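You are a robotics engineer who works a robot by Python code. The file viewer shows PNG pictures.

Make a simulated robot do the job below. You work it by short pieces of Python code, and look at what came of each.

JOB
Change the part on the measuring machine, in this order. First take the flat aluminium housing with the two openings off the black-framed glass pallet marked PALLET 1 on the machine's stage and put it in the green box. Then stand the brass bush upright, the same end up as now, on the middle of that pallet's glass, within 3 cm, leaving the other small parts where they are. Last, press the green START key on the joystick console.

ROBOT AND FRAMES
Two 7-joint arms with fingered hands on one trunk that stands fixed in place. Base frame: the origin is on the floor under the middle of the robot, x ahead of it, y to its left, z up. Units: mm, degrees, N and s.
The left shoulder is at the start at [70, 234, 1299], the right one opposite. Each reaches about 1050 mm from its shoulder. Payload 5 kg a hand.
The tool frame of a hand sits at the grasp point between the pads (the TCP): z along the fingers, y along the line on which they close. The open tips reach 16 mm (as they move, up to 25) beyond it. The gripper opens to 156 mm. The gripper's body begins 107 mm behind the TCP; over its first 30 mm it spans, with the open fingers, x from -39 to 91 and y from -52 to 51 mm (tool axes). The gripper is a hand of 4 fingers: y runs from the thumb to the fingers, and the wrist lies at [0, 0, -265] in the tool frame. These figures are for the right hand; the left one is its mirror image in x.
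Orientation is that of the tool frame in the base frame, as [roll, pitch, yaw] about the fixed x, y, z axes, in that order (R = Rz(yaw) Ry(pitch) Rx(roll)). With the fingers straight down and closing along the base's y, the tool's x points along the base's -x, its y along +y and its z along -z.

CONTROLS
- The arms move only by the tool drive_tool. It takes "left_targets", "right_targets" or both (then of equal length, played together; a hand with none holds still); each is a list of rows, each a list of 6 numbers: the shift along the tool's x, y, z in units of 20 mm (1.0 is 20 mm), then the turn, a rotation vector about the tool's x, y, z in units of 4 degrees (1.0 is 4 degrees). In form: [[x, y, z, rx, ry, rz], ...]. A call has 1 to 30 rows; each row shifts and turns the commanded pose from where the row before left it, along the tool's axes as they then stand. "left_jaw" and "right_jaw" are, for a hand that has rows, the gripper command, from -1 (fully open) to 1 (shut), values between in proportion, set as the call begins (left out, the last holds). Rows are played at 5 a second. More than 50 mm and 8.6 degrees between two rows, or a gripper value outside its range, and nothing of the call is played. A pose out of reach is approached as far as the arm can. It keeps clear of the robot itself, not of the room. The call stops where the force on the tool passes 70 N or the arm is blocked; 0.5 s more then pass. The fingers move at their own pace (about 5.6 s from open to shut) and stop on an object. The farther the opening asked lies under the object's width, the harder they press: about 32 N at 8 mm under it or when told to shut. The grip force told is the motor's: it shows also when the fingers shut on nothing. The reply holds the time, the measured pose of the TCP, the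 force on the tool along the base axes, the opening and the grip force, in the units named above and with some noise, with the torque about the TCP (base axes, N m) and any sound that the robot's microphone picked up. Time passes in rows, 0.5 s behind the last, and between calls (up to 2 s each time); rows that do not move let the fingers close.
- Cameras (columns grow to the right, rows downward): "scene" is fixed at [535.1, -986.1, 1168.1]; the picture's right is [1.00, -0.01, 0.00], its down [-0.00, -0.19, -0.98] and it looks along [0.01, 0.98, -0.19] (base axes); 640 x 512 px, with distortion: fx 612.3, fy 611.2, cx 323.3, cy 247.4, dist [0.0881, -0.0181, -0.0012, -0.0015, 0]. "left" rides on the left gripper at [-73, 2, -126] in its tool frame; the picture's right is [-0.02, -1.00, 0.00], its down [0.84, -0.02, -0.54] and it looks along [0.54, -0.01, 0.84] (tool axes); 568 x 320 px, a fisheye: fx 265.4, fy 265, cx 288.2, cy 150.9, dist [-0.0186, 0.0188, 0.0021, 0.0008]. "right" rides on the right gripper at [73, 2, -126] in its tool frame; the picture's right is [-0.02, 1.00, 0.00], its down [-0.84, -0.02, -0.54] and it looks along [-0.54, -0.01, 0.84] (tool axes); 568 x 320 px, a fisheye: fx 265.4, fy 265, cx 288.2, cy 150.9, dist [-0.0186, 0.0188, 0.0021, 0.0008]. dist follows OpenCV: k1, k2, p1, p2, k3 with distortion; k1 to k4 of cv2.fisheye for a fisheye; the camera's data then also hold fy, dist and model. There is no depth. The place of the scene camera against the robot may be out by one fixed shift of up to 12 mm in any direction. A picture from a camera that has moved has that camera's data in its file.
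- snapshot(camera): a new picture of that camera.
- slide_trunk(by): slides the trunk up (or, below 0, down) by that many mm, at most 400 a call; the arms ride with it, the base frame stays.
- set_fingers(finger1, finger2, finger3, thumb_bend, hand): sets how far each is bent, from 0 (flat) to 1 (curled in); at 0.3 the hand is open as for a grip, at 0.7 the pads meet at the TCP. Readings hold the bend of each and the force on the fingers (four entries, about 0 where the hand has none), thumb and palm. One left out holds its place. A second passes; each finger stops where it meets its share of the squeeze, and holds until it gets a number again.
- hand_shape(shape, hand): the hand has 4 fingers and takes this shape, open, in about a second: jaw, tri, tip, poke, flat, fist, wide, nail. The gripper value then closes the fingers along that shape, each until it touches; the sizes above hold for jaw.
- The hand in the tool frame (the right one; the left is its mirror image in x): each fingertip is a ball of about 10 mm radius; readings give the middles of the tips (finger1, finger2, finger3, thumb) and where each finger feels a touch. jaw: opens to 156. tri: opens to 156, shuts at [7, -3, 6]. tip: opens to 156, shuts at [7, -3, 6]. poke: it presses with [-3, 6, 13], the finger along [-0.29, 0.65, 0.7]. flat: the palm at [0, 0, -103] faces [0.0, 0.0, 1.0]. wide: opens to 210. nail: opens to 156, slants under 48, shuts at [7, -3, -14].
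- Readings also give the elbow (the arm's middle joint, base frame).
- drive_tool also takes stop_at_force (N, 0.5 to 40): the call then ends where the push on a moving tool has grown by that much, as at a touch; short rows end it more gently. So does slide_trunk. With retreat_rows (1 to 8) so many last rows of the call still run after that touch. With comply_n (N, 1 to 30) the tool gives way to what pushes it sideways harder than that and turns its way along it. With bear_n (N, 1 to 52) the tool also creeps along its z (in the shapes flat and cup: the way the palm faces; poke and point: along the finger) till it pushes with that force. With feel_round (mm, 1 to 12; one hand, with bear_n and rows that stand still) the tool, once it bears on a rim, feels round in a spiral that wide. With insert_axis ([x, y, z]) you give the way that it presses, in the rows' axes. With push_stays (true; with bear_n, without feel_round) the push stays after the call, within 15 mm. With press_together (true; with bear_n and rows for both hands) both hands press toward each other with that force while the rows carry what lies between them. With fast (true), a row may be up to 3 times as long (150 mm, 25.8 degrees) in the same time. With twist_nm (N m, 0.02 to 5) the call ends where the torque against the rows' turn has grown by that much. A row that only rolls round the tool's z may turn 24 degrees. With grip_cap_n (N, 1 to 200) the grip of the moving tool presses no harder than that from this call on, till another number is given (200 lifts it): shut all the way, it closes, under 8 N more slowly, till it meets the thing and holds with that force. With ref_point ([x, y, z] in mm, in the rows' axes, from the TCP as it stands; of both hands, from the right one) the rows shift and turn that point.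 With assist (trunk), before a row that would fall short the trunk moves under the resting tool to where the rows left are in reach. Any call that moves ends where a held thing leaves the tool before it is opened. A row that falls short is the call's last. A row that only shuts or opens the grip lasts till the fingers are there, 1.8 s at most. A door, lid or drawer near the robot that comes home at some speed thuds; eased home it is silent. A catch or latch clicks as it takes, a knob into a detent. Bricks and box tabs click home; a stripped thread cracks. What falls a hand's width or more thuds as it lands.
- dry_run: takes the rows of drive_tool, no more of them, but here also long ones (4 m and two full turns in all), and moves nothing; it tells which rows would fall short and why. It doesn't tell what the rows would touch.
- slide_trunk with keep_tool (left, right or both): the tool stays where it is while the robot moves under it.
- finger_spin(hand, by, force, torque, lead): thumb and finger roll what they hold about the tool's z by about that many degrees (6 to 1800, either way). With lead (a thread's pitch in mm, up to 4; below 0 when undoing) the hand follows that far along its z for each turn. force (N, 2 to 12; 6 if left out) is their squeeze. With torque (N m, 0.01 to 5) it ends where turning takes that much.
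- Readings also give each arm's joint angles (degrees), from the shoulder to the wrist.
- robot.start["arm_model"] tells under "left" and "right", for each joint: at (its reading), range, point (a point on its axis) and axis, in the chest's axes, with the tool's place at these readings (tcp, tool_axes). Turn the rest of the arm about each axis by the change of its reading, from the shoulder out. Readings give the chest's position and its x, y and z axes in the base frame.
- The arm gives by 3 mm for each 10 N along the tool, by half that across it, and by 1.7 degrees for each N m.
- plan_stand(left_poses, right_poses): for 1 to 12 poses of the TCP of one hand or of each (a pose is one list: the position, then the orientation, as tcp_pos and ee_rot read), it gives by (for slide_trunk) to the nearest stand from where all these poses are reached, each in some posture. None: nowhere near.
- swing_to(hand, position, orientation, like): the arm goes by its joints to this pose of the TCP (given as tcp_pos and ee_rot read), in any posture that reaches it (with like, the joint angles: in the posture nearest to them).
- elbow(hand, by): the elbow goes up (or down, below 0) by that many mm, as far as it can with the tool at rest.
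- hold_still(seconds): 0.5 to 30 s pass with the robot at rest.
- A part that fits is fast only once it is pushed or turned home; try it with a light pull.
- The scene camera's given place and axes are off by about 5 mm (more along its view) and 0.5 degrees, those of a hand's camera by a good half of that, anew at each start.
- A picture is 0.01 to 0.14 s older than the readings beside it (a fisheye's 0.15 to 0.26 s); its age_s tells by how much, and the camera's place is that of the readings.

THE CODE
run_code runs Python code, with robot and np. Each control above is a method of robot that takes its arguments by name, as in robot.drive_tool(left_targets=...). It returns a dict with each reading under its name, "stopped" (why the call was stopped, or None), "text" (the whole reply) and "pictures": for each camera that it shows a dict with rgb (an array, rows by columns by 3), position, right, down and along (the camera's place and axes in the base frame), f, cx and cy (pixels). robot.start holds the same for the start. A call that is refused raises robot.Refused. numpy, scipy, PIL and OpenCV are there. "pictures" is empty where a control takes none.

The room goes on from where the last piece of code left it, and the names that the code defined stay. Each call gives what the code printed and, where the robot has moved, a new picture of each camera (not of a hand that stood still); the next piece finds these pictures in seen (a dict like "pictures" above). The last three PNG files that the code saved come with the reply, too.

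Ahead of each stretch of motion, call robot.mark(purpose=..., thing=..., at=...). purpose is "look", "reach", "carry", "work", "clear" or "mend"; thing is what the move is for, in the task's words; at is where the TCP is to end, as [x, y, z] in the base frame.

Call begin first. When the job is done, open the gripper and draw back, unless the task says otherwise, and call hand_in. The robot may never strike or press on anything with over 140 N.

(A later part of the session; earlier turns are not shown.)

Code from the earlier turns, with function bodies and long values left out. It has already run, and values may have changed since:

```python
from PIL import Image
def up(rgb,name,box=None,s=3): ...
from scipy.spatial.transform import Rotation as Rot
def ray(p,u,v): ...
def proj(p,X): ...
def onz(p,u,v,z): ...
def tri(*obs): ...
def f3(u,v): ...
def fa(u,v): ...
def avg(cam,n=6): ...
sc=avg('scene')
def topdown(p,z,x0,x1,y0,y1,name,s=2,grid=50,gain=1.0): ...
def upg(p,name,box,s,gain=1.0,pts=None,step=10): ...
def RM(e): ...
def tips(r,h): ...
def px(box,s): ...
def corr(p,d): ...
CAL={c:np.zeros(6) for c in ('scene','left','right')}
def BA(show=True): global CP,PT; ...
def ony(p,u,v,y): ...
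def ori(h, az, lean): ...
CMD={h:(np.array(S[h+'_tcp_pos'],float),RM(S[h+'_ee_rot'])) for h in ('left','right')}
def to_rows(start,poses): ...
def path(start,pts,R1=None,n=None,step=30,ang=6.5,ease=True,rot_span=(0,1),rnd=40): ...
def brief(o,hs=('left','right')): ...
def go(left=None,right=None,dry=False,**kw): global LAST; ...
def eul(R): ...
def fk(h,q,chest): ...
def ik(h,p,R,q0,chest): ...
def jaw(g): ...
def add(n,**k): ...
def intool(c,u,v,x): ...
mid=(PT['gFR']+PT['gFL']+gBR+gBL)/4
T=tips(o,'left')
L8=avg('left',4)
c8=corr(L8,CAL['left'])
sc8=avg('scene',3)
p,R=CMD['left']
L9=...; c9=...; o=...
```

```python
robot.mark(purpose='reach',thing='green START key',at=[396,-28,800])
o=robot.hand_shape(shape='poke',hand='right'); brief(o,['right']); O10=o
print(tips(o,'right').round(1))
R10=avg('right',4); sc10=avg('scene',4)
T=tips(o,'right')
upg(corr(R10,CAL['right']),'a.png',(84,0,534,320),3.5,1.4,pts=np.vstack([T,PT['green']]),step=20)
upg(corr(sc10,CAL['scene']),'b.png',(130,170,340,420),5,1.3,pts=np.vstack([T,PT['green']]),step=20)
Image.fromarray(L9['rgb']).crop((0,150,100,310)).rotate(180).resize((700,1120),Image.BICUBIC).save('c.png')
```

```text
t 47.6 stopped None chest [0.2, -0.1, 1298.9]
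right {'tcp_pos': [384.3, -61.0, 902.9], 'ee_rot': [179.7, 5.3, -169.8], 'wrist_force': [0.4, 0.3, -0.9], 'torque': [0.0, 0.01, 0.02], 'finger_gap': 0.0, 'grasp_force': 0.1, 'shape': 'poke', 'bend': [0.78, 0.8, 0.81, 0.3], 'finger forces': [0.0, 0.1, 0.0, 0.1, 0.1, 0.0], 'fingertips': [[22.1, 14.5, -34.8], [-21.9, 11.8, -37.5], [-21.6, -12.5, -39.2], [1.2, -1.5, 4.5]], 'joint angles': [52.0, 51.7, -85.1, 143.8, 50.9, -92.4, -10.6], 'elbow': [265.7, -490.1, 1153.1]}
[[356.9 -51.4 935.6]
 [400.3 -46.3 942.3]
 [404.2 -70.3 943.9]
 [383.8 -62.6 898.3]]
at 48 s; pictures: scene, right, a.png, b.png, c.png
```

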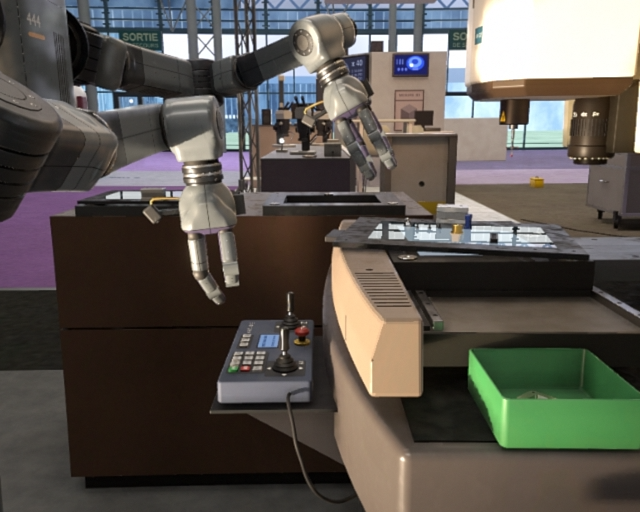

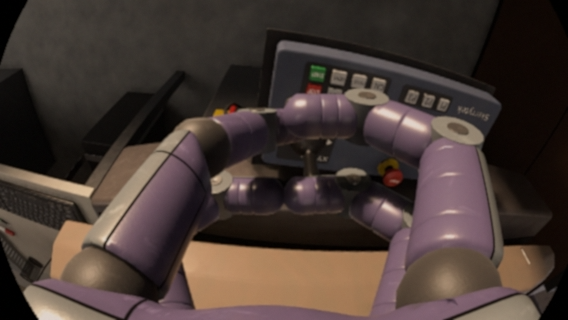

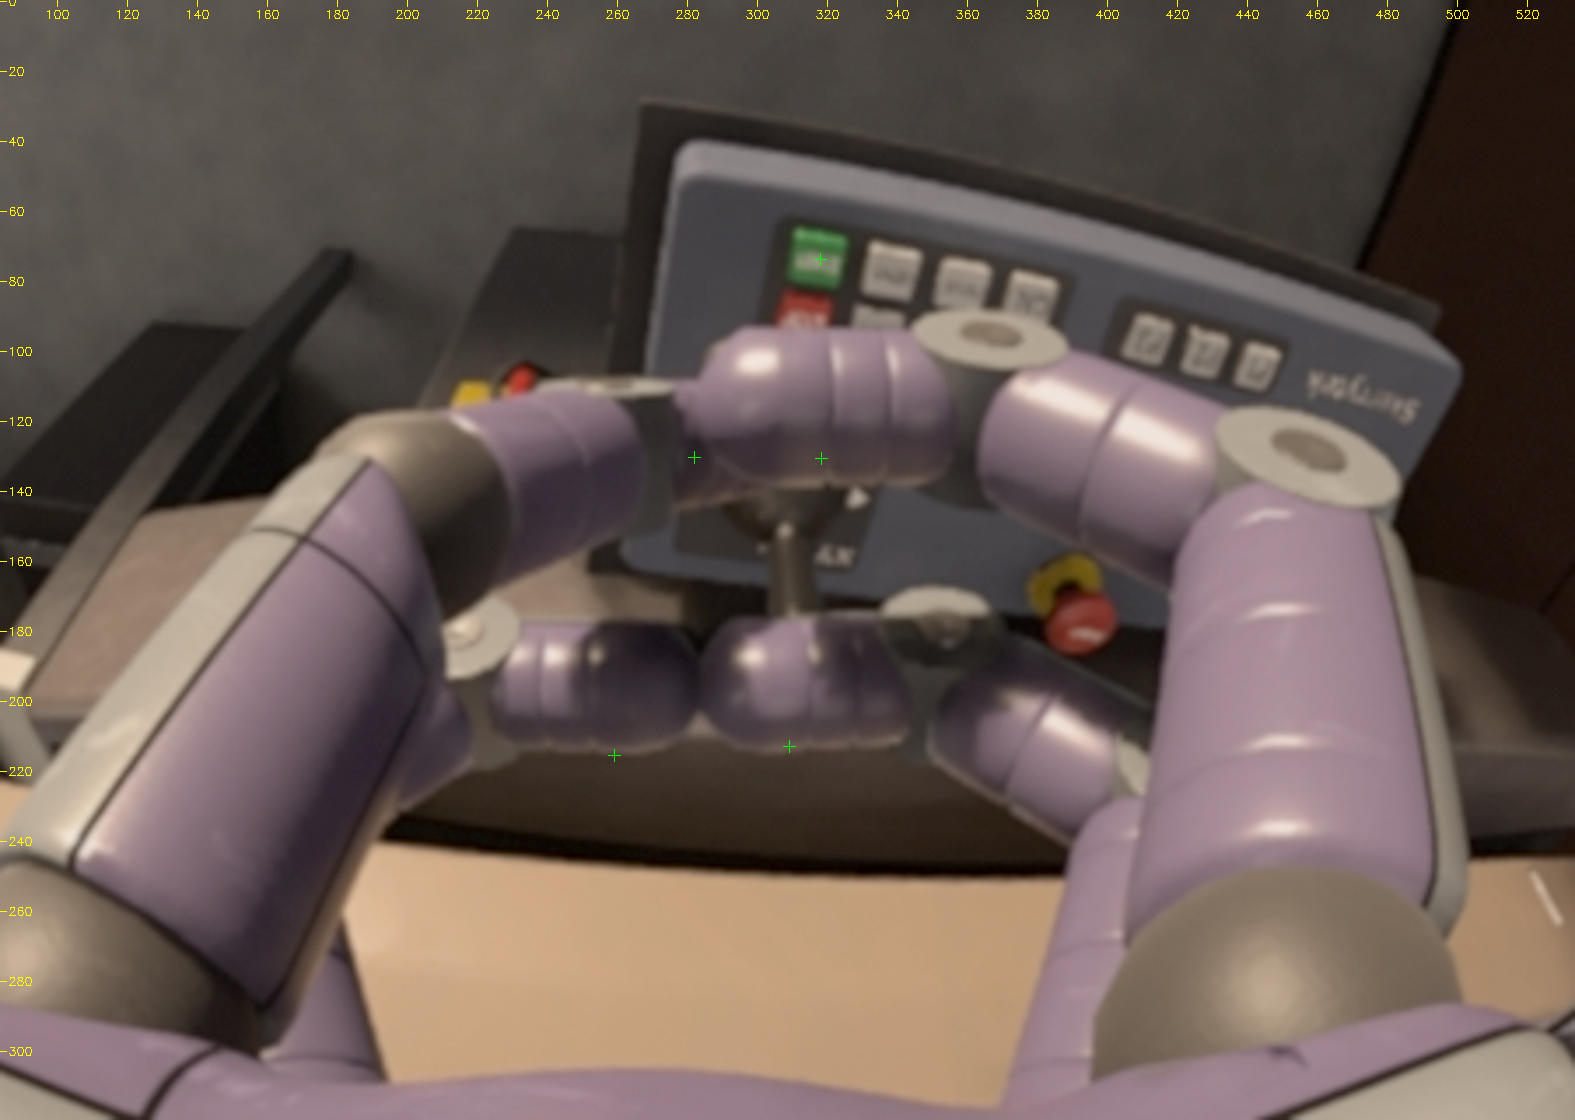

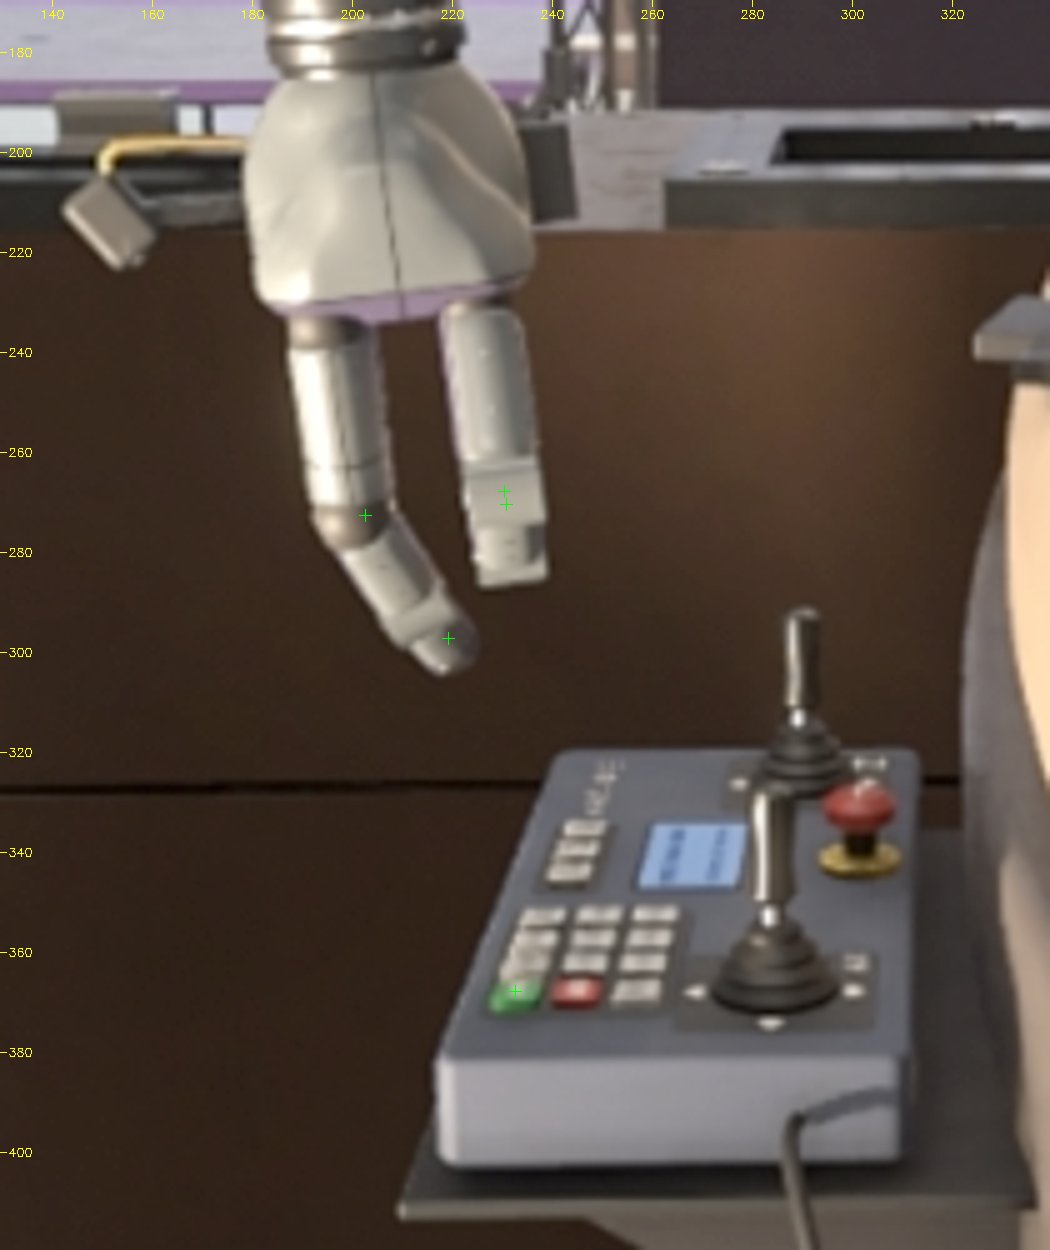

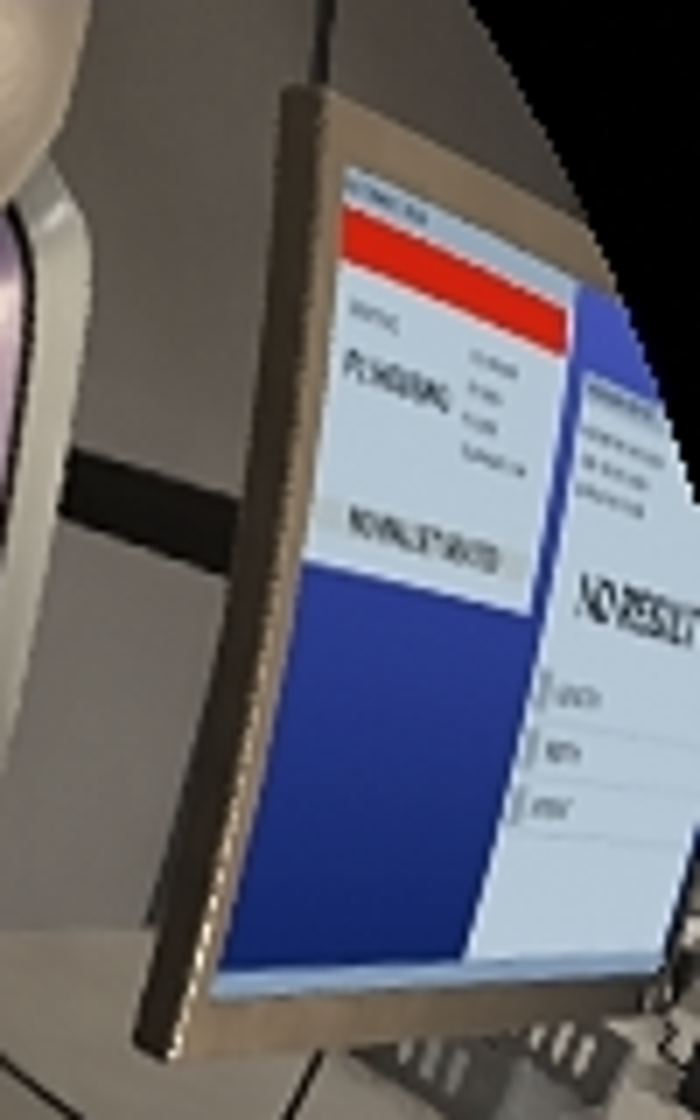

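```python
key=PT['green'].copy()
Rk=Rot.from_euler('x',-12,degrees=True).as_matrix()@ori('right',8,3)
print(Rk[:,2], Rk@np.array([-0.29,0.65,0.7]))
TIP=np.array([0.6,-1.0,5.3])
CMD['right']=(np.array(O10['right_tcp_pos'],float),RM(O10['right_ee_rot']))
tk=key+[-0.5,-0.3,11+14]-Rk@TIP
pr=path(CMD['right'],[tk+[0,-3,35],tk],Rk,n=8)
pl=path(CMD['left'],[[580,270,1120]],n=8)
d=go(left=pl,right=pr,dry=True)
if 'short' not in d['text']:
    robot.mark(purpose='reach',thing='green START key',at=tk.round().tolist())
    o=go(left=pl,right=pr); O11=o
    T=tips(o,'right'); print(T.round(1),tk)
    R11=avg('right',4); sc11=avg('scene',5); L11=avg('left',4)
    upg(corr(R11,CAL['right']),'a.png',(184,20,434,220),5,1.4,pts=np.vstack([T,PT['green']]),step=20)
    upg(corr(sc11,CAL['scene']),'b.png',(190,290,320,400),9,1.3,pts=np.vstack([T,PT['green']]),step=10)
    upg(corr(L11,CAL['left']),'c.png',(0,0,284,320),4,1.2,step=20)
```

```text
[ 0.05182663 -0.20050217 -0.97832146] [ 0.2326003   0.5318366  -0.81218652]
every row is in reach
left fingertips at the last pose, as now bent (base frame): [[557.0, 246.0, 1104.0], [596.0, 240.0, 1124.0], [605.0, 293.0, 1125.0], [567.0, 300.0, 1104.0]]
right fingertips at the last pose, as now bent (base frame): [[368.0, -6.0, 824.0], [412.0, -1.0, 828.0], [415.0, -24.0, 835.0], [393.0, -26.0, 789.0]]
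t 49.6 stopped None chest [0.2, -0.0, 1298.9]
left {'tcp_pos': [577.4, 271.4, 1118.8], 'ee_rot': [179.9, -28.2, -10.0], 'wrist_force': [0.6, -0.5, 0.8], 'torque': [-0.01, -0.02, 0.01], 'finger_gap': 35.3, 'grasp_force': 0.1, 'shape': 'tip', 'bend': [0.61, 0.61, 0.61, 0.61], 'finger forces': [0.1, 0.1, 0.1, 0.0, 0.1, 0.0], 'fingertips': [[-22.1, 28.4, 5.7], [22.3, 26.9, 6.6], [21.8, -26.8, 6.9], [-22.3, -26.9, 6.2]], 'joint angles': [71.9, 82.3, -61.7, 120.9, -100.1, 75.2, 118.8], 'elbow': [145.0, 576.8, 1292.4]}
right {'tcp_pos': [394.1, -23.6, 792.1], 'ee_rot': [-168.1, 1.1, -171.4], 'wrist_force': [-0.3, -0.3, 0.4], 'torque': [-0.01, -0.01, 0.0], 'finger_gap': 0.0, 'grasp_force': 0.0, 'shape': 'poke', 'bend': [0.81, 0.81, 0.8, 0.3], 'finger forces': [0.0, 0.1, 0.0, 0.0, 0.0, 0.0], 'fingertips': [[21.7, 13.2, -40.6], [-22.0, 13.5, -40.6], [-22.5, -14.0, -39.2], [0.0, 0.1, 5.2]], 'joint angles': [49.6, 32.6, -94.6, 122.3, 44.7, -98.6, -6.2], 'elbow': [308.9, -394.2, 1095.5]}
{"left joints allow a turn about the tool's z of": [290.0, -50.0], "right joints allow a turn about the tool's z of": [230.0, -180.0]}
[[368.8  -5.9 828.7]
 [411.9   0.9 829.5]
 [416.4 -25.9 833.8]
 [394.3 -24.5 787. ]] [395.8342813  -22.91618036 794.18952565]
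at 50 s; pictures: scene, right, left, a.png, b.png, c.png
```

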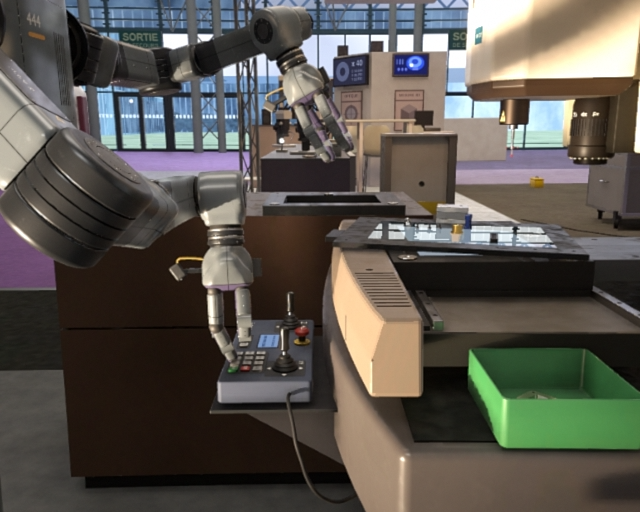

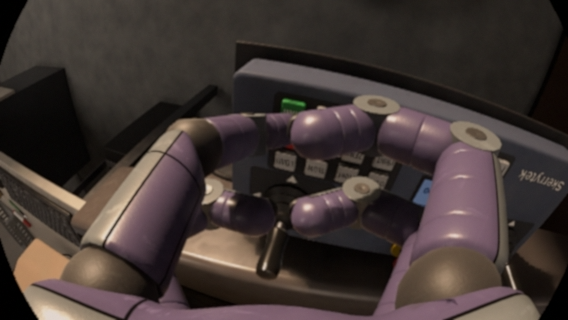

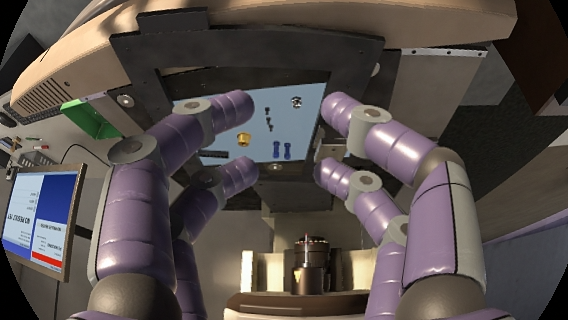

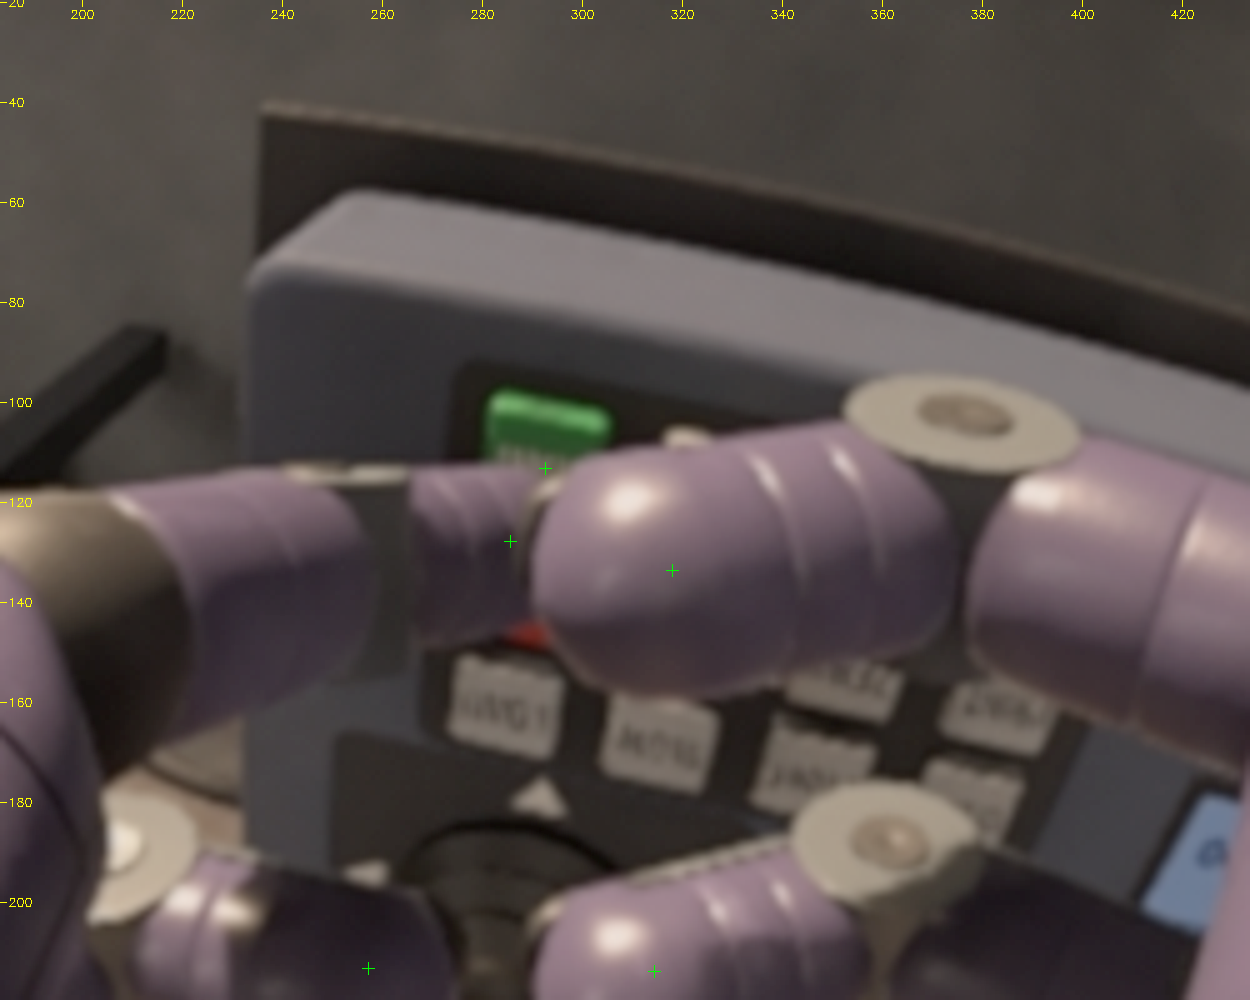

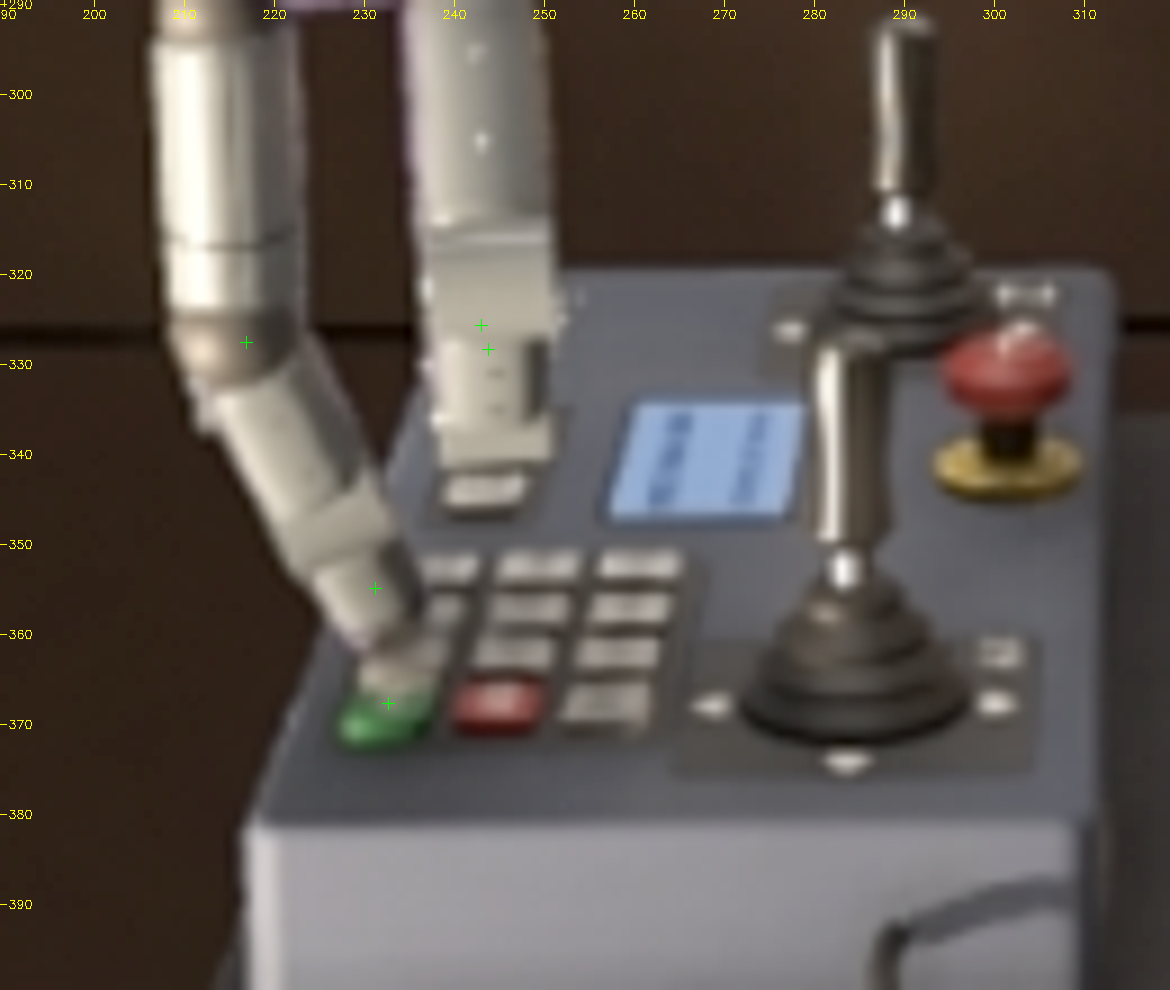

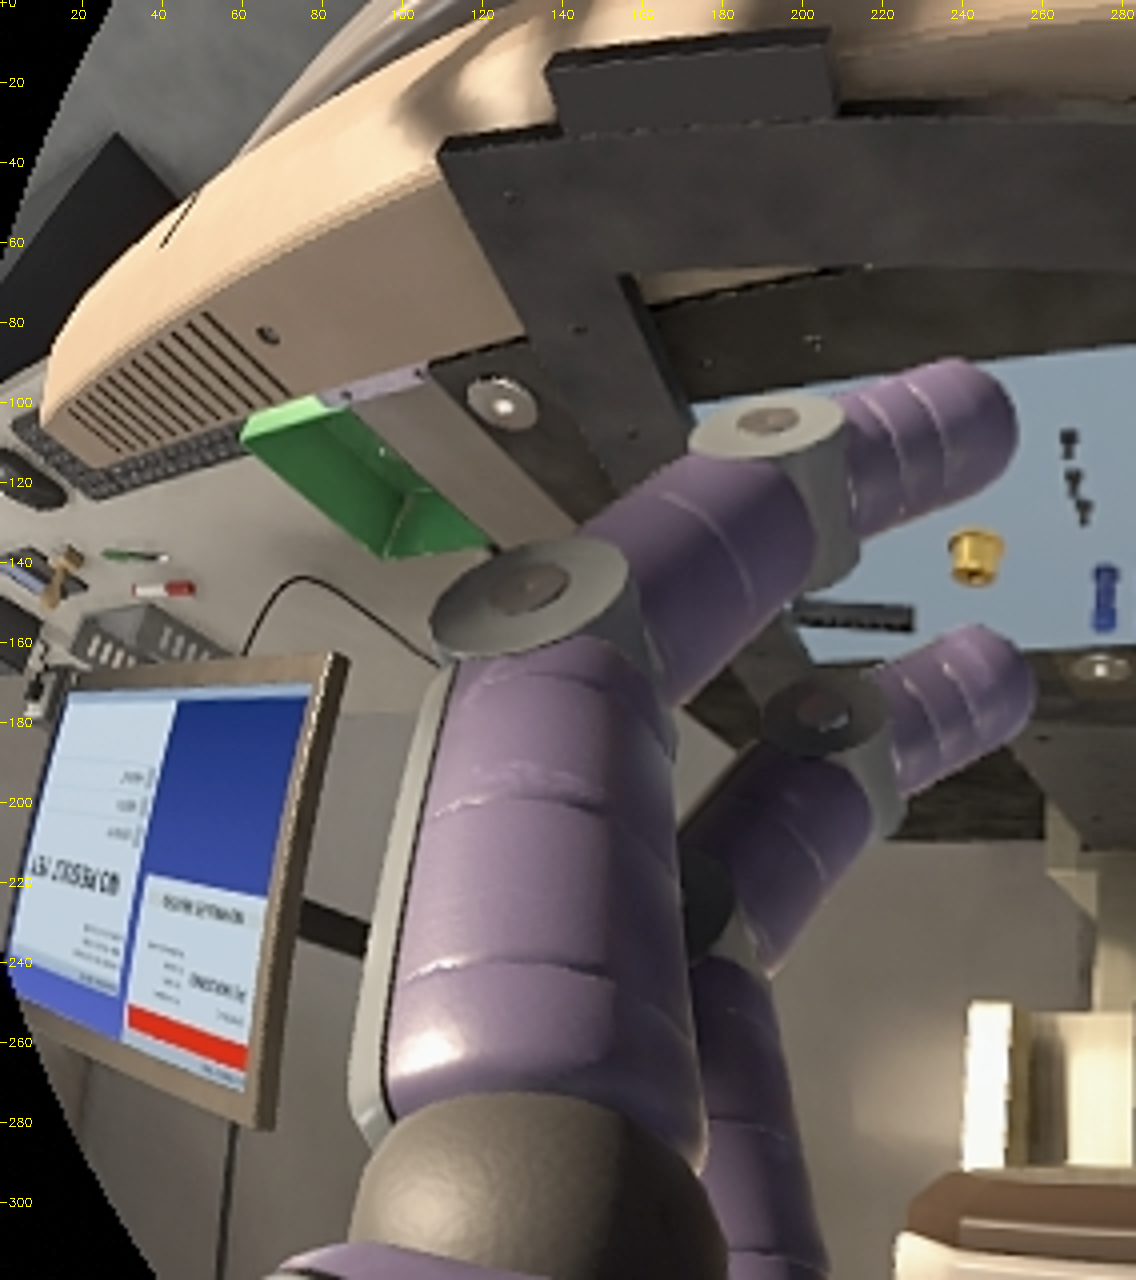

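```python
p,R=CMD['right']
robot.mark(purpose='work',thing='green START key',at=[395,-24,777])
o=go(right=[(p+[1.2,-0.6,-d],R) for d in (4,8,10.5,12,13.5,15,16.5,18,19.5,21)],stop_at_force=6)
print([l_ for l_ in o['text'].split('\n') if not l_.startswith(('left','right','chest','trunk'))])
T=tips(o,'right'); print(T[3].round(1))
if o.get('right_touch'): print([None if t is None else (np.array(o['right_tcp_pos'])+RM(o['right_ee_rot'])@np.array(t)).round(1) for t in o['right_touch']])
sc12=avg('scene',4); L12=avg('left',4)
upg(corr(sc12,CAL['scene']),'b.png',(190,290,320,400),9,1.3,step=10)
Image.fromarray(L12['rgb']).crop((0,150,100,310)).rotate(180).resize((700,1120),Image.BICUBIC).save('c.png')
```

```text
t 51.6 stopped stopped in row 7 (right hand): the force on the tool changed by as much as was asked; the commanded pose now lies on the row's line, as far along as the tool got chest [-0.2, -0.0, 1298.9]
right {'tcp_pos': [394.7, -23.6, 781.6], 'ee_rot': [-168.2, 1.1, -171.4], 'wrist_force': [0.1, -0.5, 2.1], 'torque': [0.02, 0.0, 0.01], 'finger_gap': 0.0, 'grasp_force': 0.0, 'shape': 'poke', 'bend': [0.81, 0.81, 0.8, 0.3], 'finger forces': [0.0, 0.0, 0.0, 0.0, 2.4, 0.0], 'fingertips': [[21.7, 13.2, -40.6], [-22.0, 13.5, -40.6], [-22.5, -14.0, -39.2], [-0.4, 0.4, 6.6]], 'touch': [None, None, None, [0.8, -0.9, 19.4]], 'joint angles': [49.1, 32.4, -95.2, 121.1, 43.8, -97.4, -6.6], 'elbow': [305.8, -392.6, 1089.4]}
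{"right joints allow a turn about the tool's z of": [230.0, -180.0], 'heard': 'click', 'stopped in row 7 (right hand)': "the force on the tool changed by as much as was asked; the commanded pose now lies on the row's line, as far along as the tool got"}
['time_s: 51.6', 'heard: click', "stopped in row 7 (right hand): the force on the tool changed by as much as was asked; the commanded pose now lies on the row's line, as far along as the tool got"]
[395.4 -24.5 775.1]
[None, None, None, array([395. , -28.5, 762.8])]
at 52 s; pictures: scene, right, b.png, c.png
```

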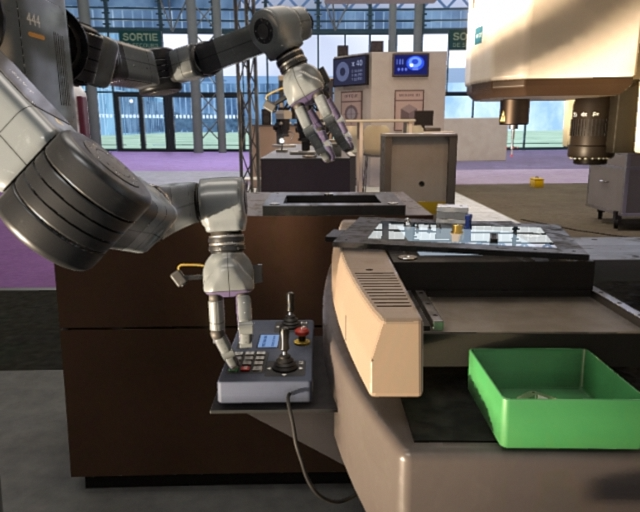

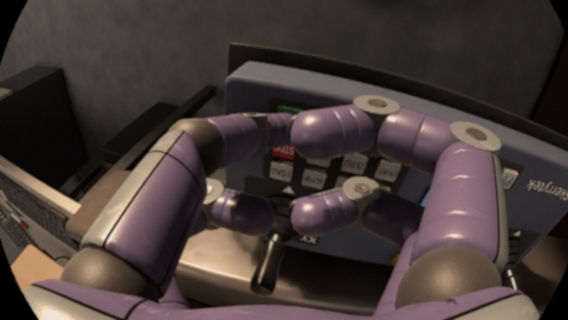

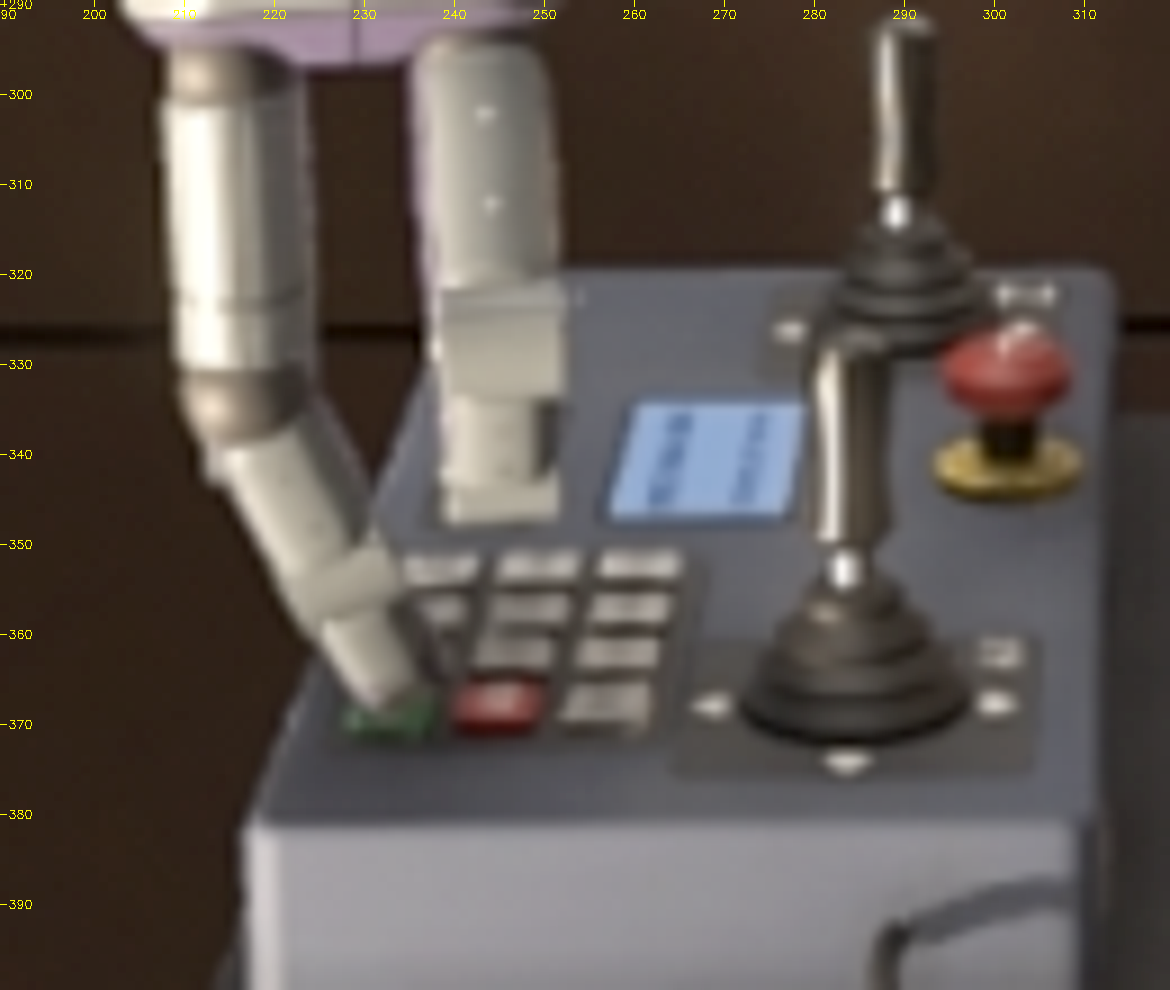

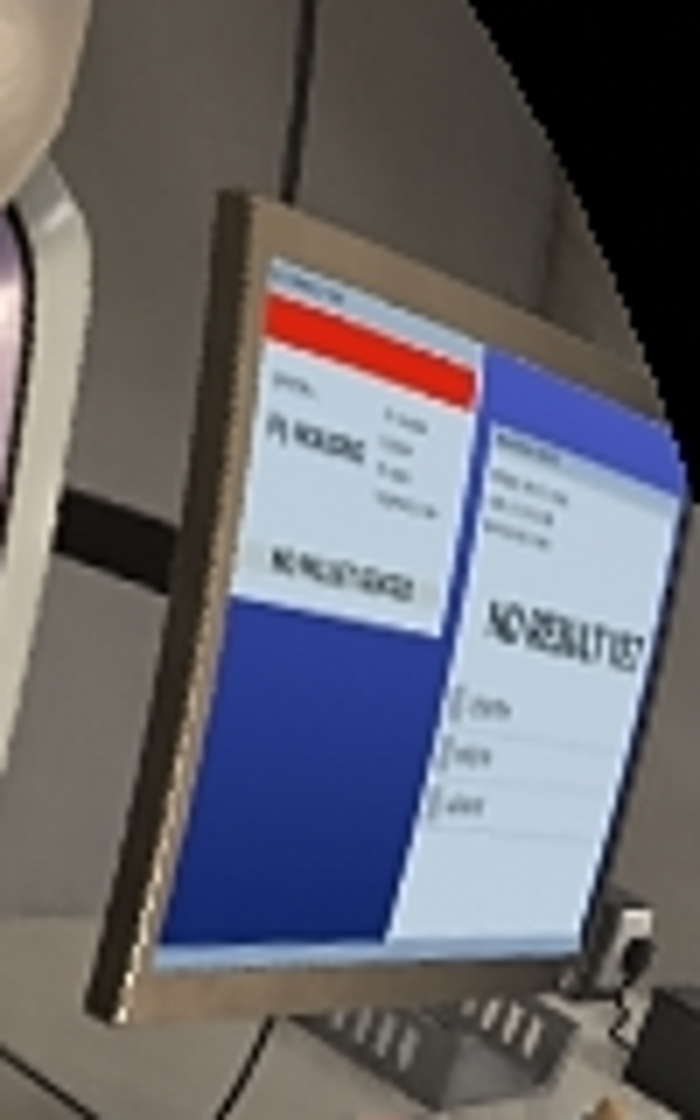

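```python
p,R=CMD['right']
robot.mark(purpose='clear',thing='green START key',at=[400,-70,950])
pr=path(CMD['right'],[p+[0,0,60],[400,-70,950]],n=9)
o=go(right=pr,left=[CMD['left']]*9,left_jaw=-1)
o=robot.hand_shape(shape='jaw',hand='right'); brief(o)
scF=avg('scene',4); LF=avg('left',4); RF=avg('right',4)
cF=corr(LF,CAL['left'])
upg(cF,'a.png',(0,0,440,300),4,1.3,pts=[mid,PT['pFR'],PT['pFL'],PT['gFL']],step=20)
Image.fromarray(RF['rgb']).rotate(180).resize((1704,960),Image.BICUBIC).save('b.png')
Image.fromarray(np.vstack([sc['rgb'][180:460,200:640],scF['rgb'][180:460,200:640]])).resize((1100,1400),Image.BICUBIC).save('c.png')
print(onz(c9,*px((150,0),6)(791,771),978.5).round(1),mid.round(1))
```

```text
t 53.8 stopped None chest [0.2, -0.1, 1298.7]
left {'tcp_pos': [577.6, 271.2, 1118.7], 'ee_rot': [179.9, -28.2, -10.0], 'wrist_force': [-0.2, -0.2, 0.4], 'torque': [0.02, -0.01, 0.03], 'finger_gap': 154.7, 'grasp_force': 0.0, 'shape': 'tip', 'bend': [0.3, 0.3, 0.3, 0.3], 'finger forces': [0.0, 0.1, 0.0, 0.0, 0.1, 0.1], 'fingertips': [[-21.7, 88.0, 6.0], [22.2, 88.0, 5.6], [22.4, -86.5, 4.8], [-21.4, -88.3, 5.9]], 'joint angles': [72.0, 82.2, -61.7, 120.8, -100.1, 75.4, 118.8], 'elbow': [146.8, 579.1, 1291.1]}
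right {'tcp_pos': [399.8, -70.1, 949.4], 'ee_rot': [-168.2, 1.2, -171.5], 'wrist_force': [0.2, 0.4, 1.2], 'torque': [0.03, 0.0, 0.01], 'finger_gap': 0.0, 'grasp_force': 0.1, 'shape': 'poke', 'bend': [0.81, 0.81, 0.8, 0.31], 'finger forces': [0.0, 0.0, 0.0, 0.0, 0.0, 0.0], 'fingertips': [[21.7, 13.2, -40.6], [-22.0, 13.5, -40.6], [-22.5, -14.0, -39.2], [-0.2, 0.6, 6.1]], 'joint angles': [68.2, 42.7, -88.9, 139.1, 67.3, -104.7, -3.1], 'elbow': [331.4, -447.8, 1197.5]}
{"left joints allow a turn about the tool's z of": [290.0, -50.0], "right joints allow a turn about the tool's z of": [180.0, -170.0]}
t 54.7 stopped None chest [0.2, -0.1, 1298.7]
left {'tcp_pos': [577.6, 271.2, 1118.6], 'ee_rot': [179.9, -28.2, -10.0], 'wrist_force': [0.2, 0.6, -0.7], 'torque': [-0.01, -0.01, 0.0], 'finger_gap': 154.7, 'grasp_force': 0.0, 'shape': 'tip', 'bend': [0.3, 0.3, 0.3, 0.3], 'finger forces': [0.0, 0.1, 0.1, 0.0, 0.0, 0.0], 'fingertips': [[-21.7, 88.0, 6.0], [22.2, 88.0, 5.6], [22.4, -86.5, 4.8], [-21.4, -88.3, 5.9]], 'joint angles': [72.0, 82.2, -61.7, 120.8, -100.1, 75.4, 118.8], 'elbow': [148.2, 576.6, 1292.1]}
right {'tcp_pos': [399.8, -70.3, 949.3], 'ee_rot': [-168.2, 1.1, -171.5], 'wrist_force': [0.7, 0.5, -0.3], 'torque': [-0.04, 0.02, -0.01], 'finger_gap': 153.2, 'grasp_force': 0.2, 'shape': 'jaw', 'bend': [0.31, 0.31, 0.31, 0.31], 'finger forces': [0.0, 0.0, 0.0, 0.1, 0.1, 0.0], 'fingertips': [[21.8, 85.7, 7.1], [-22.4, 85.0, 7.1], [-21.9, -85.7, 7.6], [19.6, -81.1, 9.4]], 'joint angles': [68.2, 42.7, -88.9, 139.1, 67.4, -104.8, -3.1], 'elbow': [328.8, -445.7, 1193.5]}
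[804.6 161.2 978.5] [807.7 163.2 962.9]
at 55 s; pictures: scene, right, left, a.png, b.png, c.png
```

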